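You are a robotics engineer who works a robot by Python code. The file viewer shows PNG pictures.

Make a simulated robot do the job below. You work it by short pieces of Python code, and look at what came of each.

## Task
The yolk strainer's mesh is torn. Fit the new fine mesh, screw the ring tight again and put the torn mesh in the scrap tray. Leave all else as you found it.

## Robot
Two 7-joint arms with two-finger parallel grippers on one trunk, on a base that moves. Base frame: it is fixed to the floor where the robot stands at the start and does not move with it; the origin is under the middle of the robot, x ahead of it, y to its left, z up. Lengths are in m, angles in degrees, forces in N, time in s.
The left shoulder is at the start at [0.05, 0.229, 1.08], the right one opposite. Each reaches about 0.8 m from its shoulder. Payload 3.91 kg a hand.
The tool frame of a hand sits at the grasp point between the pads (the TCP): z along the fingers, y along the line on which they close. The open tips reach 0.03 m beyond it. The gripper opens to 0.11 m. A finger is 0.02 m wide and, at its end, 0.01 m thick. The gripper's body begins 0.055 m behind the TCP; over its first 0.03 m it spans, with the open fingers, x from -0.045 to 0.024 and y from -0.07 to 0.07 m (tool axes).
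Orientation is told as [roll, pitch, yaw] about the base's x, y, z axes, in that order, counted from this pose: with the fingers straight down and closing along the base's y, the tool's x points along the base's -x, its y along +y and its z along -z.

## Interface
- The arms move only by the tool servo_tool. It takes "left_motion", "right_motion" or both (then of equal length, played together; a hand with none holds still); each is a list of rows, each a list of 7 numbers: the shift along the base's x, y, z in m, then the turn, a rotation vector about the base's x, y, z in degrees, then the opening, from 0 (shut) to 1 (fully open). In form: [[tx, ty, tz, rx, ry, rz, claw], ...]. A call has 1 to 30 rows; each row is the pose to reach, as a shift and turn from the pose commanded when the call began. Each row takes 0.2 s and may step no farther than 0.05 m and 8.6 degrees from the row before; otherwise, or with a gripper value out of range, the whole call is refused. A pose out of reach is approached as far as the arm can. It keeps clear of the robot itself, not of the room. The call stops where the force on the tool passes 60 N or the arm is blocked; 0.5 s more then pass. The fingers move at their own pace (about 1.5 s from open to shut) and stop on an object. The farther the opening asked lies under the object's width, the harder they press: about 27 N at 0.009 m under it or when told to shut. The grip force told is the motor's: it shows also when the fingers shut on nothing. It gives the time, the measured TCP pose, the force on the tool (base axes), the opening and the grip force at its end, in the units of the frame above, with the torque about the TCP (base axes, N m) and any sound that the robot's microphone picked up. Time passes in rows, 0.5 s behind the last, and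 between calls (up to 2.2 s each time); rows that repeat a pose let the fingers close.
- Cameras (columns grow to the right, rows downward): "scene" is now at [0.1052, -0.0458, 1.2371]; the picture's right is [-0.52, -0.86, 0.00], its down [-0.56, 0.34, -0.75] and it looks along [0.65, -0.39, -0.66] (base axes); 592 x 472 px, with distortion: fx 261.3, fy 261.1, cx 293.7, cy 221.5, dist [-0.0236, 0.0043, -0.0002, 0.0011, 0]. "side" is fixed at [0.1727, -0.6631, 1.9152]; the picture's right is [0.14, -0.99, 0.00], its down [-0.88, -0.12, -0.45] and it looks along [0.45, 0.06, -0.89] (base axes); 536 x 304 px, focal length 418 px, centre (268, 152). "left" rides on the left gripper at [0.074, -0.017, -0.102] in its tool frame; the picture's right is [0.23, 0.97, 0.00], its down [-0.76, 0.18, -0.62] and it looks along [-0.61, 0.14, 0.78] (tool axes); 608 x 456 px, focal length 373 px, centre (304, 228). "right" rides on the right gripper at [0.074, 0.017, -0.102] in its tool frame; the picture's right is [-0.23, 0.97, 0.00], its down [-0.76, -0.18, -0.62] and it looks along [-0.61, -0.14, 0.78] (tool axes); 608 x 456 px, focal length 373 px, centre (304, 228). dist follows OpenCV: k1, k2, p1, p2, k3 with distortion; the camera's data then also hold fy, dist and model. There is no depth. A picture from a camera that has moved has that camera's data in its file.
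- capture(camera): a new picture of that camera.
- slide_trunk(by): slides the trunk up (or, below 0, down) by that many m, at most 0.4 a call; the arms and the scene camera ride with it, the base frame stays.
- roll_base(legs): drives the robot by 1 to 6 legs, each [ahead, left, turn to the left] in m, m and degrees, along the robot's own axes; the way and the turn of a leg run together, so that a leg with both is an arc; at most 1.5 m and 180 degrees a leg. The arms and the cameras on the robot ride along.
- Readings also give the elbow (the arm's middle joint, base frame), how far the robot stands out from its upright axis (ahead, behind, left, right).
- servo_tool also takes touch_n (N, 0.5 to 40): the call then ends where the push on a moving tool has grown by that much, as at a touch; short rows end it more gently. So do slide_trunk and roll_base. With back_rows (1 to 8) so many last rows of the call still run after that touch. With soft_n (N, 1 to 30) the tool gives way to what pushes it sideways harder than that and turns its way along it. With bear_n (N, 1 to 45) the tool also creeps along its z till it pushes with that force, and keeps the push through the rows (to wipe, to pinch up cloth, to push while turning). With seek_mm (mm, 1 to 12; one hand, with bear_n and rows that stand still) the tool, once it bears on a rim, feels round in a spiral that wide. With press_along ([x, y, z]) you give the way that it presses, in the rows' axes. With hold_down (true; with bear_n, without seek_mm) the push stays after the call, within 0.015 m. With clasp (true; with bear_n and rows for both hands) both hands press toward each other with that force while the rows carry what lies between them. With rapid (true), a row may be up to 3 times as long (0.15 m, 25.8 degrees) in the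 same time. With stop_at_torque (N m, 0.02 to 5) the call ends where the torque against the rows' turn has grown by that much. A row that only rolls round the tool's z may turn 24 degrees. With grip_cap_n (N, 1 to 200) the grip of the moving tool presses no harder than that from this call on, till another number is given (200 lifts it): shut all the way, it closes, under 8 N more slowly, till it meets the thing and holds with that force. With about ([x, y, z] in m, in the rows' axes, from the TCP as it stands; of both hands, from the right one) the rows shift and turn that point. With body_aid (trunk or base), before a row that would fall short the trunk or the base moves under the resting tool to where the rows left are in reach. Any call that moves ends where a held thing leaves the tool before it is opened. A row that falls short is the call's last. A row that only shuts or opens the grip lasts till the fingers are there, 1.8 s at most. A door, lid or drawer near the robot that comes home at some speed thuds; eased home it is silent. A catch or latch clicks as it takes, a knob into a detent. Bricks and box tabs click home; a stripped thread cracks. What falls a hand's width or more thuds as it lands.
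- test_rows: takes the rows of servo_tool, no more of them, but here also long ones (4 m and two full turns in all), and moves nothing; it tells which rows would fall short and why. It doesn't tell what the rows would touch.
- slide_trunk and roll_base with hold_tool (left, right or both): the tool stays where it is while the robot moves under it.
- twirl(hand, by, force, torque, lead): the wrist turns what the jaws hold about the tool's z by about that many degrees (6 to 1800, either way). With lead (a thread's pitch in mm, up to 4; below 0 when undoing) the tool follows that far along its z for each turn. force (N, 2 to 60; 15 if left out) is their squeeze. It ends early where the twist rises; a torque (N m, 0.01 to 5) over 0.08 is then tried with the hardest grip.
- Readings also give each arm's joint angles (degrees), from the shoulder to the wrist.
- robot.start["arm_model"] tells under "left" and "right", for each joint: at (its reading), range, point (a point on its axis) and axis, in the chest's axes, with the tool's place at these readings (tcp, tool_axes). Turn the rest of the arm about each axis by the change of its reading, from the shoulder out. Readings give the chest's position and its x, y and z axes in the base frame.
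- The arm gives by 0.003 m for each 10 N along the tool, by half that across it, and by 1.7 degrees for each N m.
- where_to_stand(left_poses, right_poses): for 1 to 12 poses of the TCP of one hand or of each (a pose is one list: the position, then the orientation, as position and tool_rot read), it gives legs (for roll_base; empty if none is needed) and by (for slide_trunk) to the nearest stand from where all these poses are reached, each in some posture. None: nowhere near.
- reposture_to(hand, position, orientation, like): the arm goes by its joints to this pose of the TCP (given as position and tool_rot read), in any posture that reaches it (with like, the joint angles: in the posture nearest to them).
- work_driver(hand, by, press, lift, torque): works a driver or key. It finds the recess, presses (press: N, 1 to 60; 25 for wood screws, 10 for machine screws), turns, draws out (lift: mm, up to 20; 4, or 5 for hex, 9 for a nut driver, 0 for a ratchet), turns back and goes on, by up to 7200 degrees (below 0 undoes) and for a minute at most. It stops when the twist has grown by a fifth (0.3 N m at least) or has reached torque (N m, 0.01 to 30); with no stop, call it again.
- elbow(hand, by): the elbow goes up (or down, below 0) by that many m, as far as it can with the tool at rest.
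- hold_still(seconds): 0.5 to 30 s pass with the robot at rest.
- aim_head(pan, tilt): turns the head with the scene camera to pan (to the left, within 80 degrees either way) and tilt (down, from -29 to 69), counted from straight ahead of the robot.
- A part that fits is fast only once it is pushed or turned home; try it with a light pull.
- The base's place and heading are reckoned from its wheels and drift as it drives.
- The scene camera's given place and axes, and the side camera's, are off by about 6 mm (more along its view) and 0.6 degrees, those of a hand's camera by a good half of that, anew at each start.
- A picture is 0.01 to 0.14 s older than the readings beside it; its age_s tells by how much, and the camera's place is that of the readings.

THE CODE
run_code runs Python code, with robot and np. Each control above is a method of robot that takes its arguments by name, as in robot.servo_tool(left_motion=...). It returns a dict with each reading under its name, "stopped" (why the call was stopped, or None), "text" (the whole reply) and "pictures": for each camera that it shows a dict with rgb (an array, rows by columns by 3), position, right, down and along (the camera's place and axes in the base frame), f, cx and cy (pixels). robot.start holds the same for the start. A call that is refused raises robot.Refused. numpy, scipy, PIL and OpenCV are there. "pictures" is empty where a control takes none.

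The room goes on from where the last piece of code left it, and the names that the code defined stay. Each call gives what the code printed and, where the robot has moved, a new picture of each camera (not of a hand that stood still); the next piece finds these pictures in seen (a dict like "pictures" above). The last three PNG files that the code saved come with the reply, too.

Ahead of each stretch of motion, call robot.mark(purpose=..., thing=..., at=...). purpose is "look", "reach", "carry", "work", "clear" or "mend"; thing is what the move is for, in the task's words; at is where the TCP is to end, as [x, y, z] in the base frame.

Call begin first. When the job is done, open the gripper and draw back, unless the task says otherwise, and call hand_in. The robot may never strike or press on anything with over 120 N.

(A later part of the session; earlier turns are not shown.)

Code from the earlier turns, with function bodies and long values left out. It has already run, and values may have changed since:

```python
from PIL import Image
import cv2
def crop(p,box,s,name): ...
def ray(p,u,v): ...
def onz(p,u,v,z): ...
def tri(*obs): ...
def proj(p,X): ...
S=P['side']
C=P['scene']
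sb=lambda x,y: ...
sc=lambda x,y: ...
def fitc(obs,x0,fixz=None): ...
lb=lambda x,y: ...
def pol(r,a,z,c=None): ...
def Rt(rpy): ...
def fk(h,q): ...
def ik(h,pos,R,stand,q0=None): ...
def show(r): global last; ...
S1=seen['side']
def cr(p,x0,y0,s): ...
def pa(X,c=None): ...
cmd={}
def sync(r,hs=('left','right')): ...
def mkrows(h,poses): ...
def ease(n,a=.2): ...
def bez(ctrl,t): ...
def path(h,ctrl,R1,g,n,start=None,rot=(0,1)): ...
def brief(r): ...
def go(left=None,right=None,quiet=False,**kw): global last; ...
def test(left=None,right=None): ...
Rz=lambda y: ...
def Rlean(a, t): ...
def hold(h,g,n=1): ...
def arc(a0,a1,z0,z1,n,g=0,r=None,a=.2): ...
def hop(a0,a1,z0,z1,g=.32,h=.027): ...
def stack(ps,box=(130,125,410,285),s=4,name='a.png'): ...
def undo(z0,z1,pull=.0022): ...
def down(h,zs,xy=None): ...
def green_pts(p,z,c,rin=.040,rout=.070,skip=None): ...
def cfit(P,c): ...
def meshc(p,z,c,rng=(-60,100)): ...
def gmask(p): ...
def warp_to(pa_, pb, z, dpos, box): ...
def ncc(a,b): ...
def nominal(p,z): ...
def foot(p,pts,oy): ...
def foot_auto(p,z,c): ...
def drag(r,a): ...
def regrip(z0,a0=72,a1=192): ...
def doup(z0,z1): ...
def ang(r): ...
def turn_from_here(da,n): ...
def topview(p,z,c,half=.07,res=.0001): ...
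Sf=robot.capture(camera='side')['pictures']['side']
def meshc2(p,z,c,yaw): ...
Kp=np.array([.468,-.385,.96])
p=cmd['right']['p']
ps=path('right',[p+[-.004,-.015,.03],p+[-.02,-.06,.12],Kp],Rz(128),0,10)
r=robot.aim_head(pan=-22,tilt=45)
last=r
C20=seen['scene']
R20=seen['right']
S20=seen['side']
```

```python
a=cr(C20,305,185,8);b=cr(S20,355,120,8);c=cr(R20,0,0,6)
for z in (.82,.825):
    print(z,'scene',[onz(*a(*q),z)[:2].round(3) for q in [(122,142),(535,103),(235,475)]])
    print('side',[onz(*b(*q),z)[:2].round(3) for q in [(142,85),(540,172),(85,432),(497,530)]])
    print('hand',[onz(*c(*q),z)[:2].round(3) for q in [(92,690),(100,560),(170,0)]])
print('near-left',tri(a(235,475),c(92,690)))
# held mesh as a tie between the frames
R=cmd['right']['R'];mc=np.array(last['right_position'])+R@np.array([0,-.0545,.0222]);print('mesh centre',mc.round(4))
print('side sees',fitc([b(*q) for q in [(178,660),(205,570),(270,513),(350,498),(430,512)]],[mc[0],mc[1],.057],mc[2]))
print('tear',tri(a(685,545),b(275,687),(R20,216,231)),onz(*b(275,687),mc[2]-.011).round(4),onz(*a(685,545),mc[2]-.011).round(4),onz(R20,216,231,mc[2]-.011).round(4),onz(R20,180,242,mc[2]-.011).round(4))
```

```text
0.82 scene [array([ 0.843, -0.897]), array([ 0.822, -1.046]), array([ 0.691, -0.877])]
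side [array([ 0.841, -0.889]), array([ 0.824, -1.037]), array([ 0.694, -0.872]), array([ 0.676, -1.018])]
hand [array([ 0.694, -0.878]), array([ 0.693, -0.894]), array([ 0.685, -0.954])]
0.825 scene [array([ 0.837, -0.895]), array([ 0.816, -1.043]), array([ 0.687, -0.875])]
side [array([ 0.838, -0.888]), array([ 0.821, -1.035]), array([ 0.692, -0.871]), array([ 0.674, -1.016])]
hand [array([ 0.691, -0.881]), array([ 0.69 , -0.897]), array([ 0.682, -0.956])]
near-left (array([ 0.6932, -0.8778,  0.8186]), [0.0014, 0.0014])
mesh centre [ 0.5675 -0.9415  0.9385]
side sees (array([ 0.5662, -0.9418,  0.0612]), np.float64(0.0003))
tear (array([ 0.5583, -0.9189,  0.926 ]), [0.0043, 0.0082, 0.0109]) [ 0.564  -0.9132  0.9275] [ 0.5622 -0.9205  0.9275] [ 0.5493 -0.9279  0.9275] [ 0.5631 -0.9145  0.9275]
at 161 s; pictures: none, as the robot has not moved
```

```python
TP=np.array([.758-.0545*np.cos(np.radians(37.3)),-.958-.0545*np.sin(np.radians(37.3)),.868])
robot.mark(purpose='carry',thing='torn mesh',at=[TP[0],TP[1],.837])
ps=path('right',[[.68,-.992,.95],TP+[0,0,.03],TP],Rz(127.3),0,10)
test(right=ps)
r=go(right=ps)
R21=robot.capture(camera='right')['pictures']['right']
im=R21['rgb'].copy()
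mc=np.array(r['right_position'])+cmd['right']['R']@np.array([0,-.0545,0])
for z,col in ((.82,(255,0,0)),(.803,(255,255,0))):
    uv=proj(R21,[[mc[0]+.0575*np.cos(t),mc[1]+.0575*np.sin(t),z] for t in np.linspace(0,6.3,90)])
    for u,v in uv: cv2.circle(im,(int(round(u)),int(round(v))),0,col,-1)
Image.fromarray(im[:330,:400]).resize((1200,990),Image.LANCZOS).save('a.png')
```

```text
every row is in reach
t 163.2 stopped: None
   left_position: [0.5221, -0.3786, 0.9801]
   left_tool_rot: [-0.2, -0.1, -10.0]
   left_wrist_force: [0.6, 1.1, -0.4]
   left_ft_torque: [0.01, 0.0, -0.03]
   left_finger_gap: 0.1103
   left_gripper_force: 0.1
   left_joint angles: [96.7, 67.4, -91.6, 132.9, 94.9, -91.4, 49.7]
   left_elbow: [0.3552, -0.1282, 1.1607]
   right_position: [0.7143, -0.9904, 0.8674]
   right_tool_rot: [0.0, 0.1, 127.1]
   right_wrist_force: [-0.3, -0.1, -0.7]
   right_ft_torque: [-0.04, 0.01, -0.01]
   right_finger_gap: 0.0073
   right_gripper_force: 26.6
   right_joint angles: [64.8, 65.8, -72.9, 93.7, 79.5, -84.5, -94.4]
   right_elbow: [0.4512, -1.1345, 1.0884]
   right joints allow a turn about the tool's z of: [270.0, -70.0]
at 163 s; pictures: scene, right, side, a.png
```

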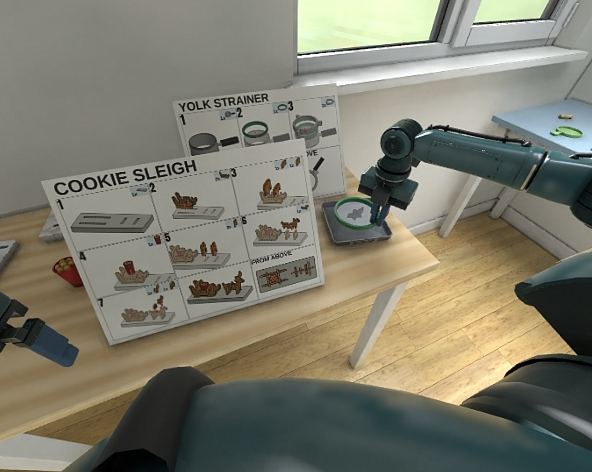

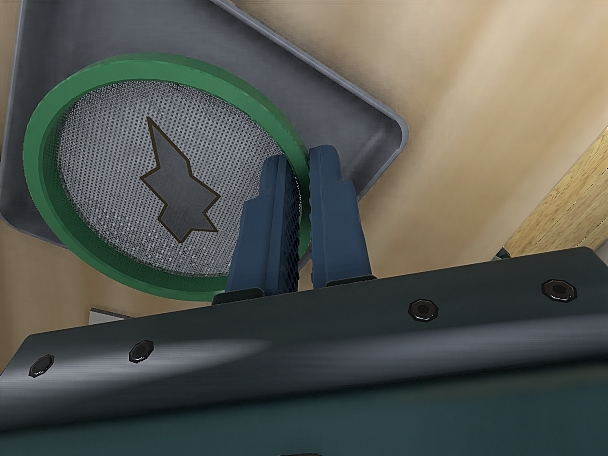

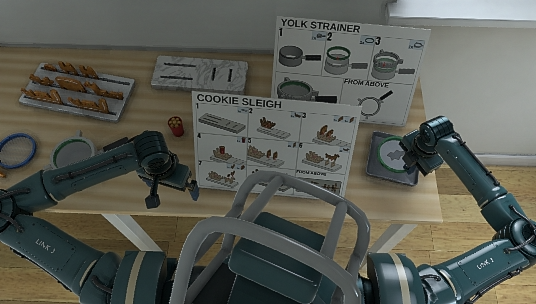

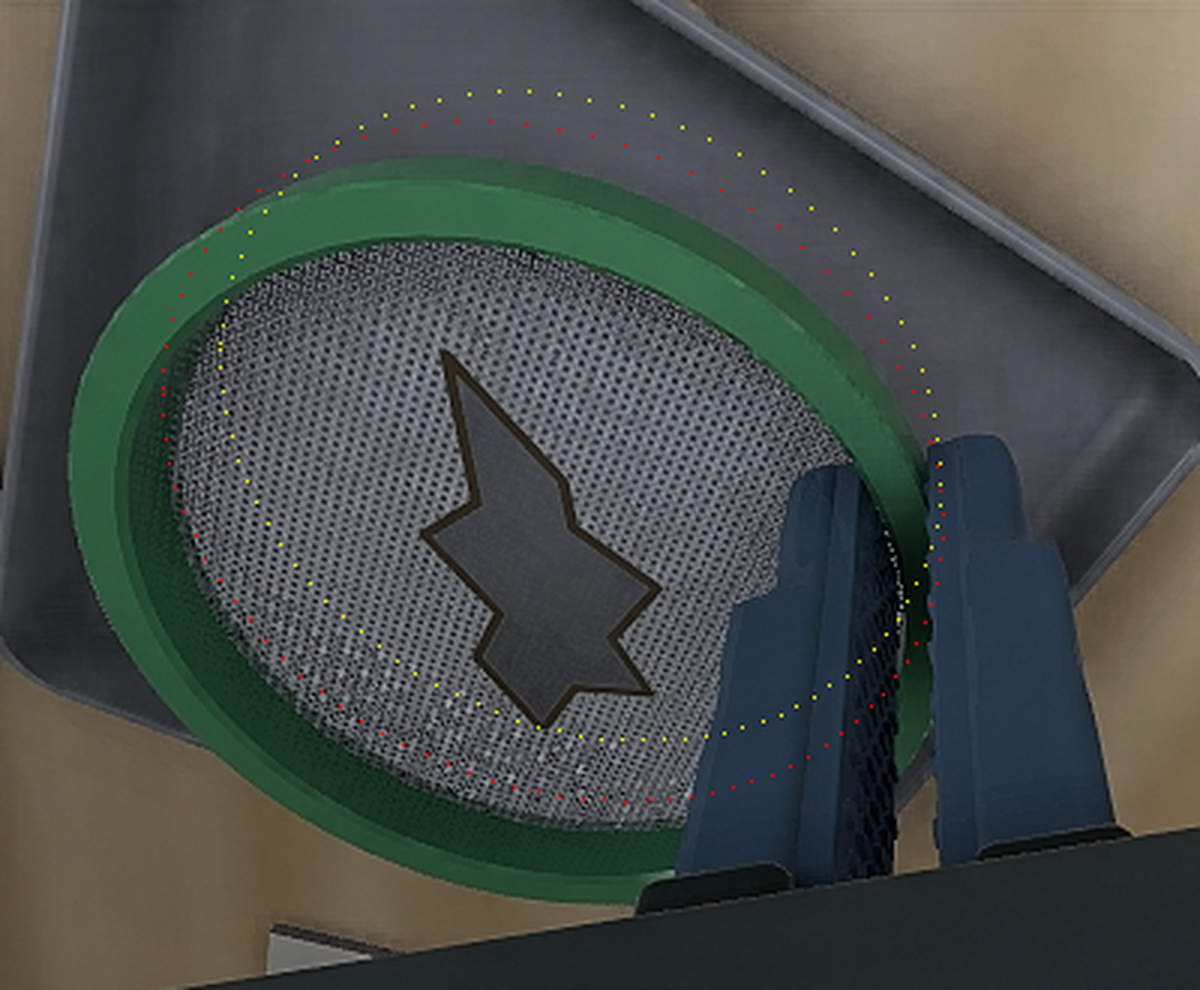

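```python
f=cr(R21,0,0,3)
def dline(q1,q2):
    A=onz(*f(*q1),.82)[:2];B=onz(*f(*q2),.82)[:2];t=(B-A)/np.linalg.norm(B-A);n=np.array([-t[1],t[0]]);d=(A-mc[:2])@n
    return (n*np.sign(d)).round(2),round(abs(d),4)
W=[dline((70,0),(5,570)),dline((650,0),(1170,350)),dline((1200,455),(900,805)),dline((60,692),(200,745))]
print(W)
if min(w[1] for w in W)>.069:
    r=go(right=down('right',[.862,.853,.846,.842]),quiet=True);print(r['stopped'],r['right_wrist_force'])
    r=go(right=down('right',np.arange(.841,.829,-.0012)),touch_n=3)
```

```text
[(array([ 0.99, -0.13]), np.float64(0.0735)), (array([-0.15, -0.99]), np.float64(0.0715)), (array([-0.99,  0.14]), np.float64(0.0736)), (array([0.15, 0.99]), np.float64(0.0764))]
None [1.0, 1.2, 0.2]
t 166.1 stopped: stopped in row 6 (right hand): the force on the tool changed by as much as was asked; the commanded pose now lies on the row's line, as far along as the tool got
   left_position: [0.5219, -0.3785, 0.98]
   left_tool_rot: [-0.2, -0.1, -10.0]
   left_wrist_force: [-0.1, 0.1, -0.2]
   left_ft_torque: [0.01, -0.02, 0.01]
   left_finger_gap: 0.1103
   left_gripper_force: 0.2
   left_joint angles: [96.7, 67.4, -91.6, 132.9, 95.0, -91.5, 49.7]
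   left_elbow: [0.3519, -0.1289, 1.1591]
   right_position: [0.7155, -0.9903, 0.8378]
   right_tool_rot: [-0.1, 0.1, 127.0]
   right_wrist_force: [0.3, 0.0, -0.4]
   right_ft_torque: [0.04, -0.04, 0.01]
   right_finger_gap: 0.0073
   right_gripper_force: 27.1
   right_joint angles: [61.8, 64.7, -73.7, 91.9, 77.9, -80.8, -94.7]
   right_elbow: [0.4537, -1.1263, 1.0794]
   right joints allow a turn about the tool's z of: [270.0, -70.0]
   stopped in row 6 (right hand): the force on the tool changed by as much as was asked; the commanded pose now lies on the row's line, as far along as the tool got
at 166 s; pictures: scene, right, side
```

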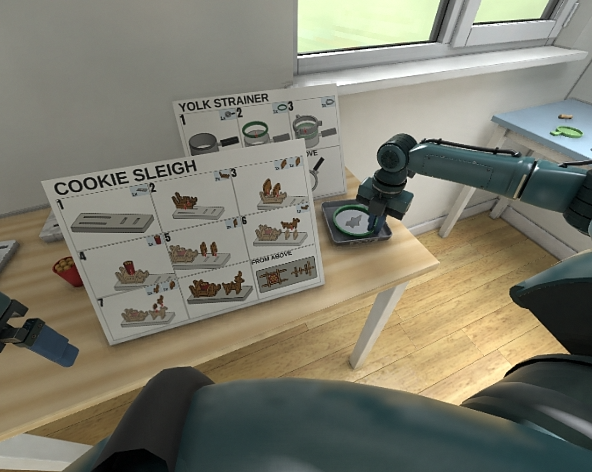

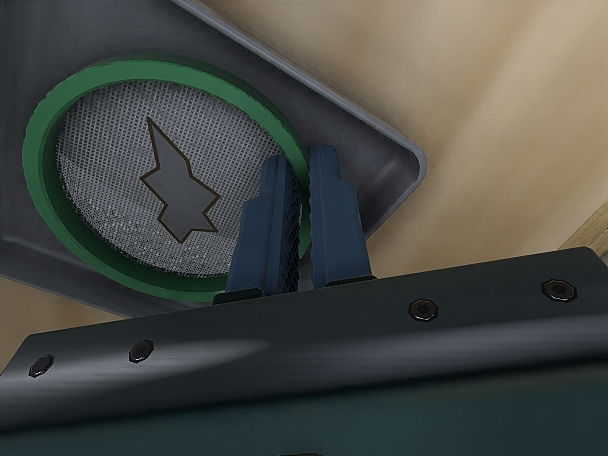

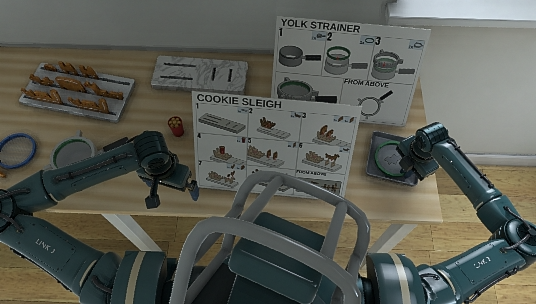

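```python
p=cmd['right']['p'];Rg=cmd['right']['R']
r=go(right=[(p-[0,0,.0015],Rg,0)],quiet=True);print(r['right_wrist_force'],r['right_position'])
E=np.array([.58,-1.0,.98])
robot.mark(purpose='clear',thing='torn mesh',at=list(E))
p=cmd['right']['p']
ps=[(p,Rg,.17),(p+[0,0,.008],Rg,.17),(p+[0,0,.025],Rg,.17),(p+[0,0,.048],Rg,.17)]
ps+=path('right',[p+[0,0,.12],E],Rz(115),1.,8,start=ps[-1])
r=go(right=ps)
Cz=robot.capture(camera='scene')['pictures']['scene'];Sz=robot.capture(camera='side')['pictures']['side']
crop(Cz,(305,185,445,285),7,'a.png')
Image.fromarray(np.vstack([S['rgb'][:230],Sz['rgb'][:230]])).resize((1340,1150),Image.LANCZOS).save('b.png')
```

```text
[-0.4, -0.6, 3.1] [0.7155, -0.9903, 0.8377]
t 169.4 stopped: None
   left_position: [0.5219, -0.3785, 0.9801]
   left_tool_rot: [-0.2, -0.1, -10.0]
   left_wrist_force: [-0.4, -0.6, -0.4]
   left_ft_torque: [0.03, 0.0, 0.01]
   left_finger_gap: 0.1103
   left_gripper_force: 0.0
   left_joint angles: [96.7, 67.4, -91.6, 132.9, 95.0, -91.4, 49.7]
   left_elbow: [0.3548, -0.1291, 1.16]
   right_position: [0.5792, -1.0007, 0.9815]
   right_tool_rot: [-0.2, -0.2, 115.1]
   right_wrist_force: [-1.0, 0.4, -0.3]
   right_ft_torque: [-0.01, 0.03, 0.0]
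   right_finger_gap: 0.11
   right_gripper_force: 0.0
   right_joint angles: [68.4, 90.8, -62.9, 125.7, 93.4, -94.1, -74.3]
   right_elbow: [0.3389, -1.1823, 1.1483]
   right joints allow a turn about the tool's z of: [240.0, -90.0]
at 169 s; pictures: scene, right, side, a.png, b.png
```

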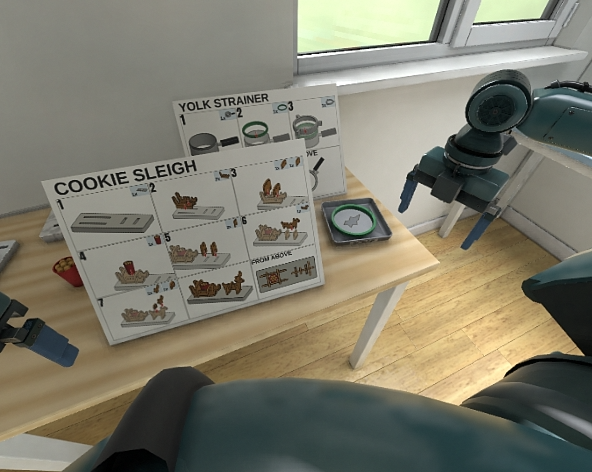

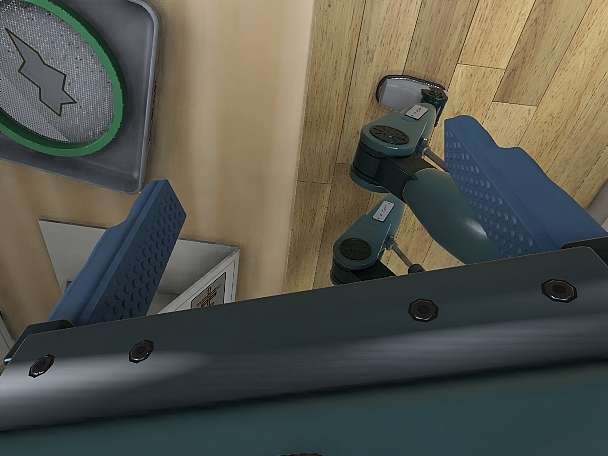

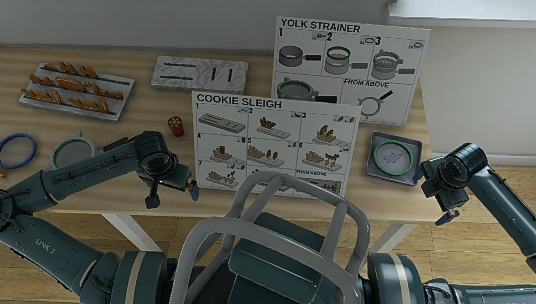

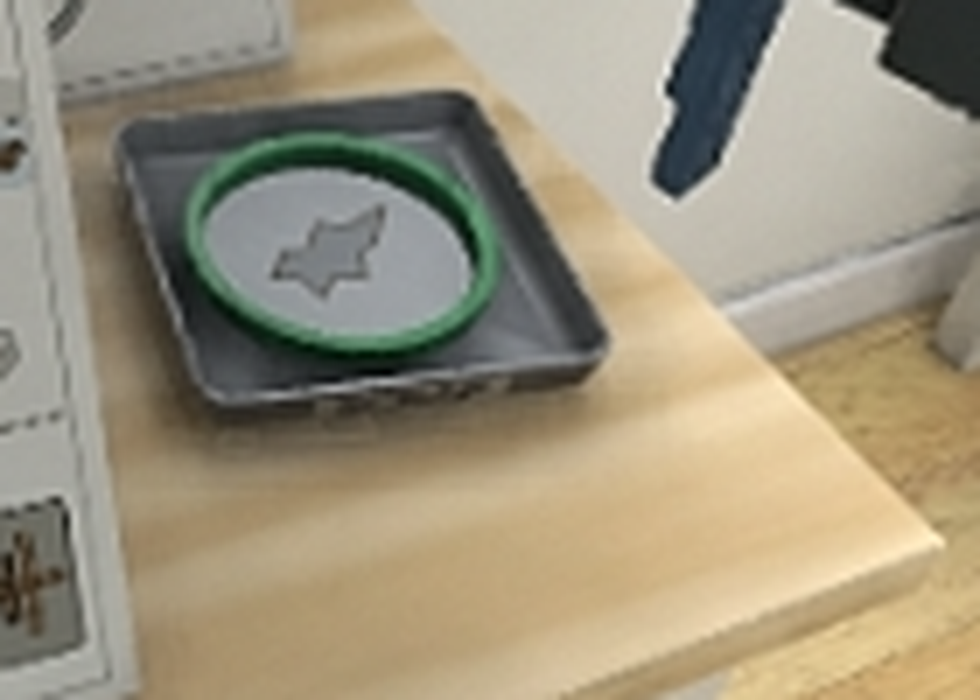

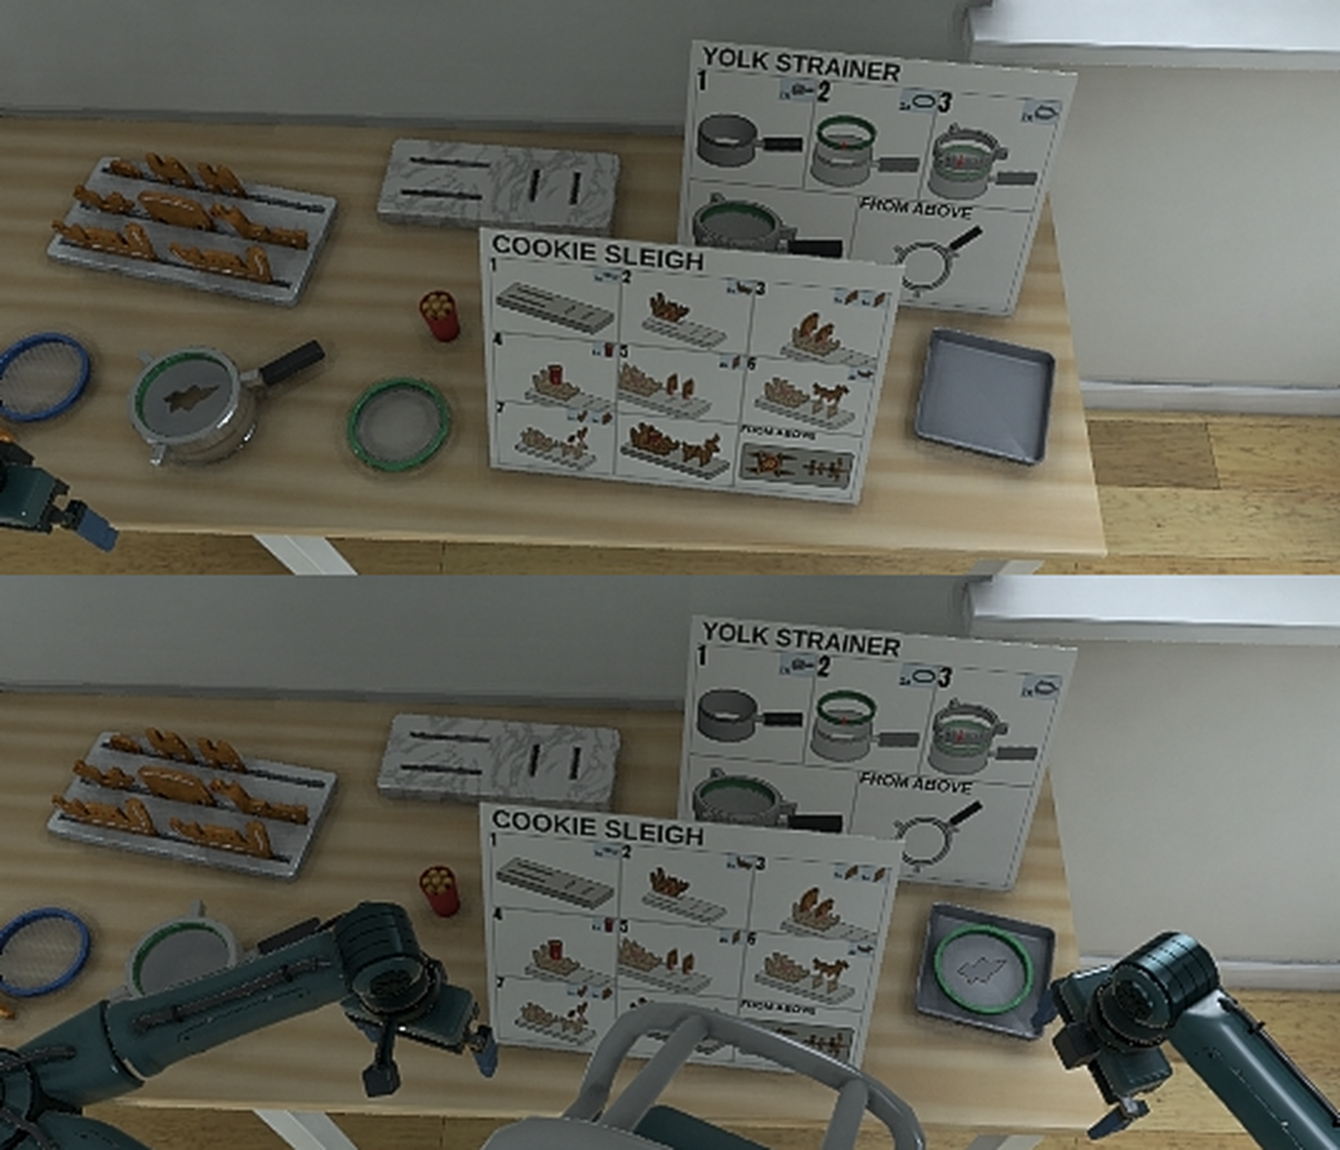

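```python
def shift(a,b,box):
    A=a['rgb'][box[1]:box[3],box[0]:box[2]].astype(np.float32).mean(2);B=b['rgb'][box[1]:box[3],box[0]:box[2]].astype(np.float32).mean(2)
    M=np.eye(2,3,dtype=np.float32);cv2.findTransformECC(A,B,M,cv2.MOTION_TRANSLATION,(3,100,1e-6),None,1);return M[:,2].round(2)
for n,box in [('cookie card top',(205,90,300,125)),('cookie card right',(320,108,365,165)),('yolk card',(275,15,430,70)),('rack',(20,58,135,120)),('cup',(163,112,188,138)),('blue',(0,130,38,168)),('board',(150,52,250,88))]:
    print(n,[shift(S,p,box) if True else None for p in (S1,S20,Sz)])
print('before drive',shift(S,Sf,(205,90,300,125)),shift(S,Sf,(320,108,365,165)))
stack([S,Sz],box=(180,80,380,210),s=5)
```

```text
cookie card top [array([-0.  , -0.01], dtype=float32), array([-0.  , -0.02], dtype=float32), array([ 0.  , -0.03], dtype=float32)]
cookie card right [array([ 0.01, -0.  ], dtype=float32), array([ 0.01, -0.01], dtype=float32), array([ 0., -0.], dtype=float32)]
yolk card [array([0., 0.], dtype=float32), array([-0., -0.], dtype=float32), array([-0.,  0.], dtype=float32)]
rack [array([ 0.07, -0.  ], dtype=float32), array([ 0.  , -0.02], dtype=float32), array([ 0.03, -0.03], dtype=float32)]
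cup [array([0.  , 0.01], dtype=float32), array([ 0.02, -0.02], dtype=float32), array([ 0.01, -0.03], dtype=float32)]
blue [array([0.04, 0.8 ], dtype=float32), array([ 0.04, -0.  ], dtype=float32), array([ 0.03, -0.03], dtype=float32)]
board [array([0.01, 0.01], dtype=float32), array([ 0.02, -0.01], dtype=float32), array([ 0.02, -0.03], dtype=float32)]
before drive [-0.   -0.01] [ 0.01 -0.01]
at 169 s; pictures: a.png
```

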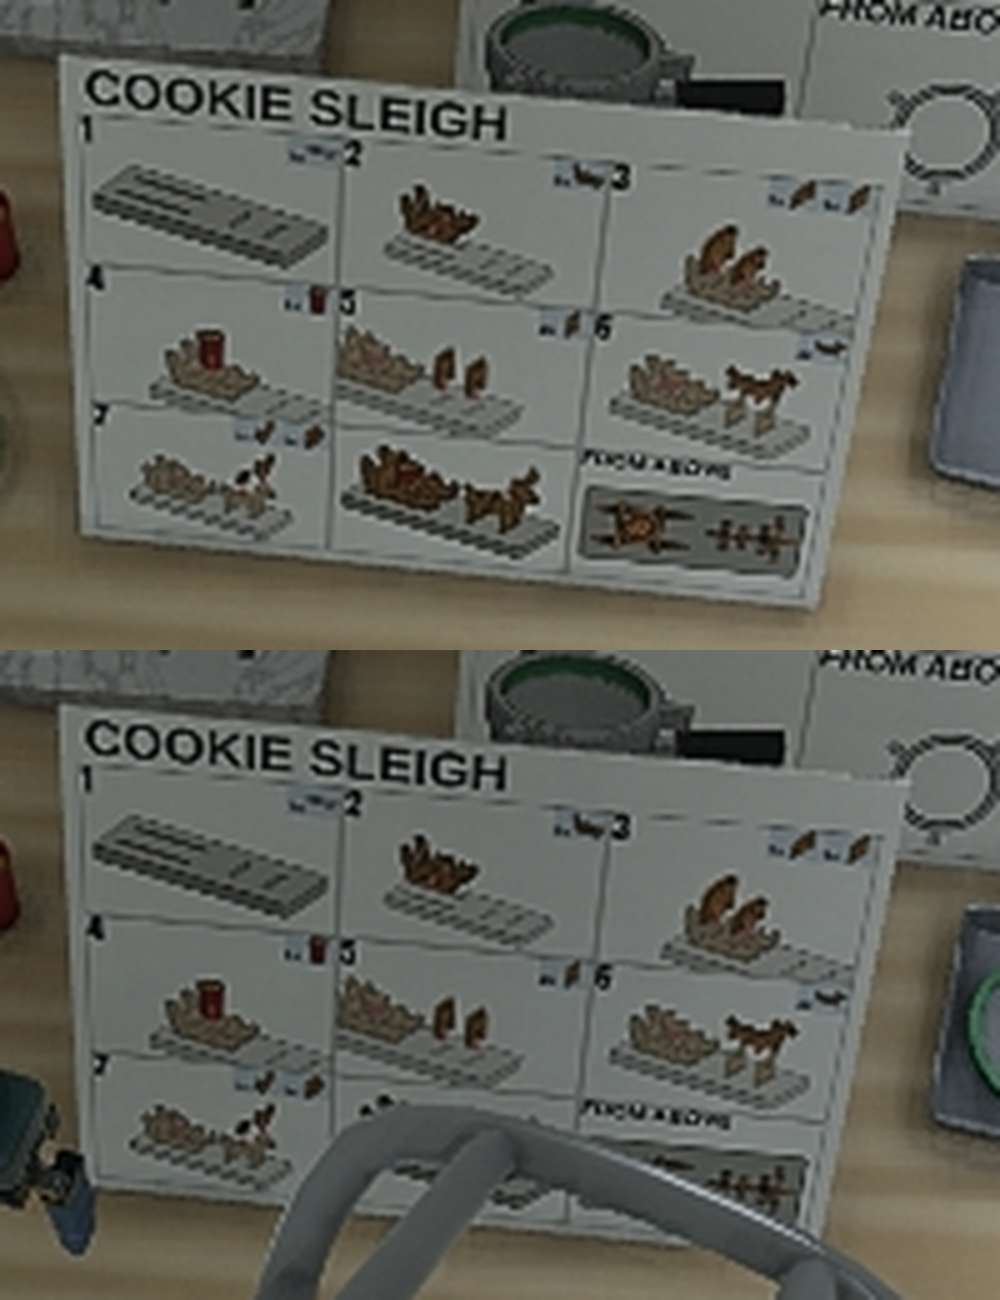

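Request:
hand_in()

```text
Handed in.
```

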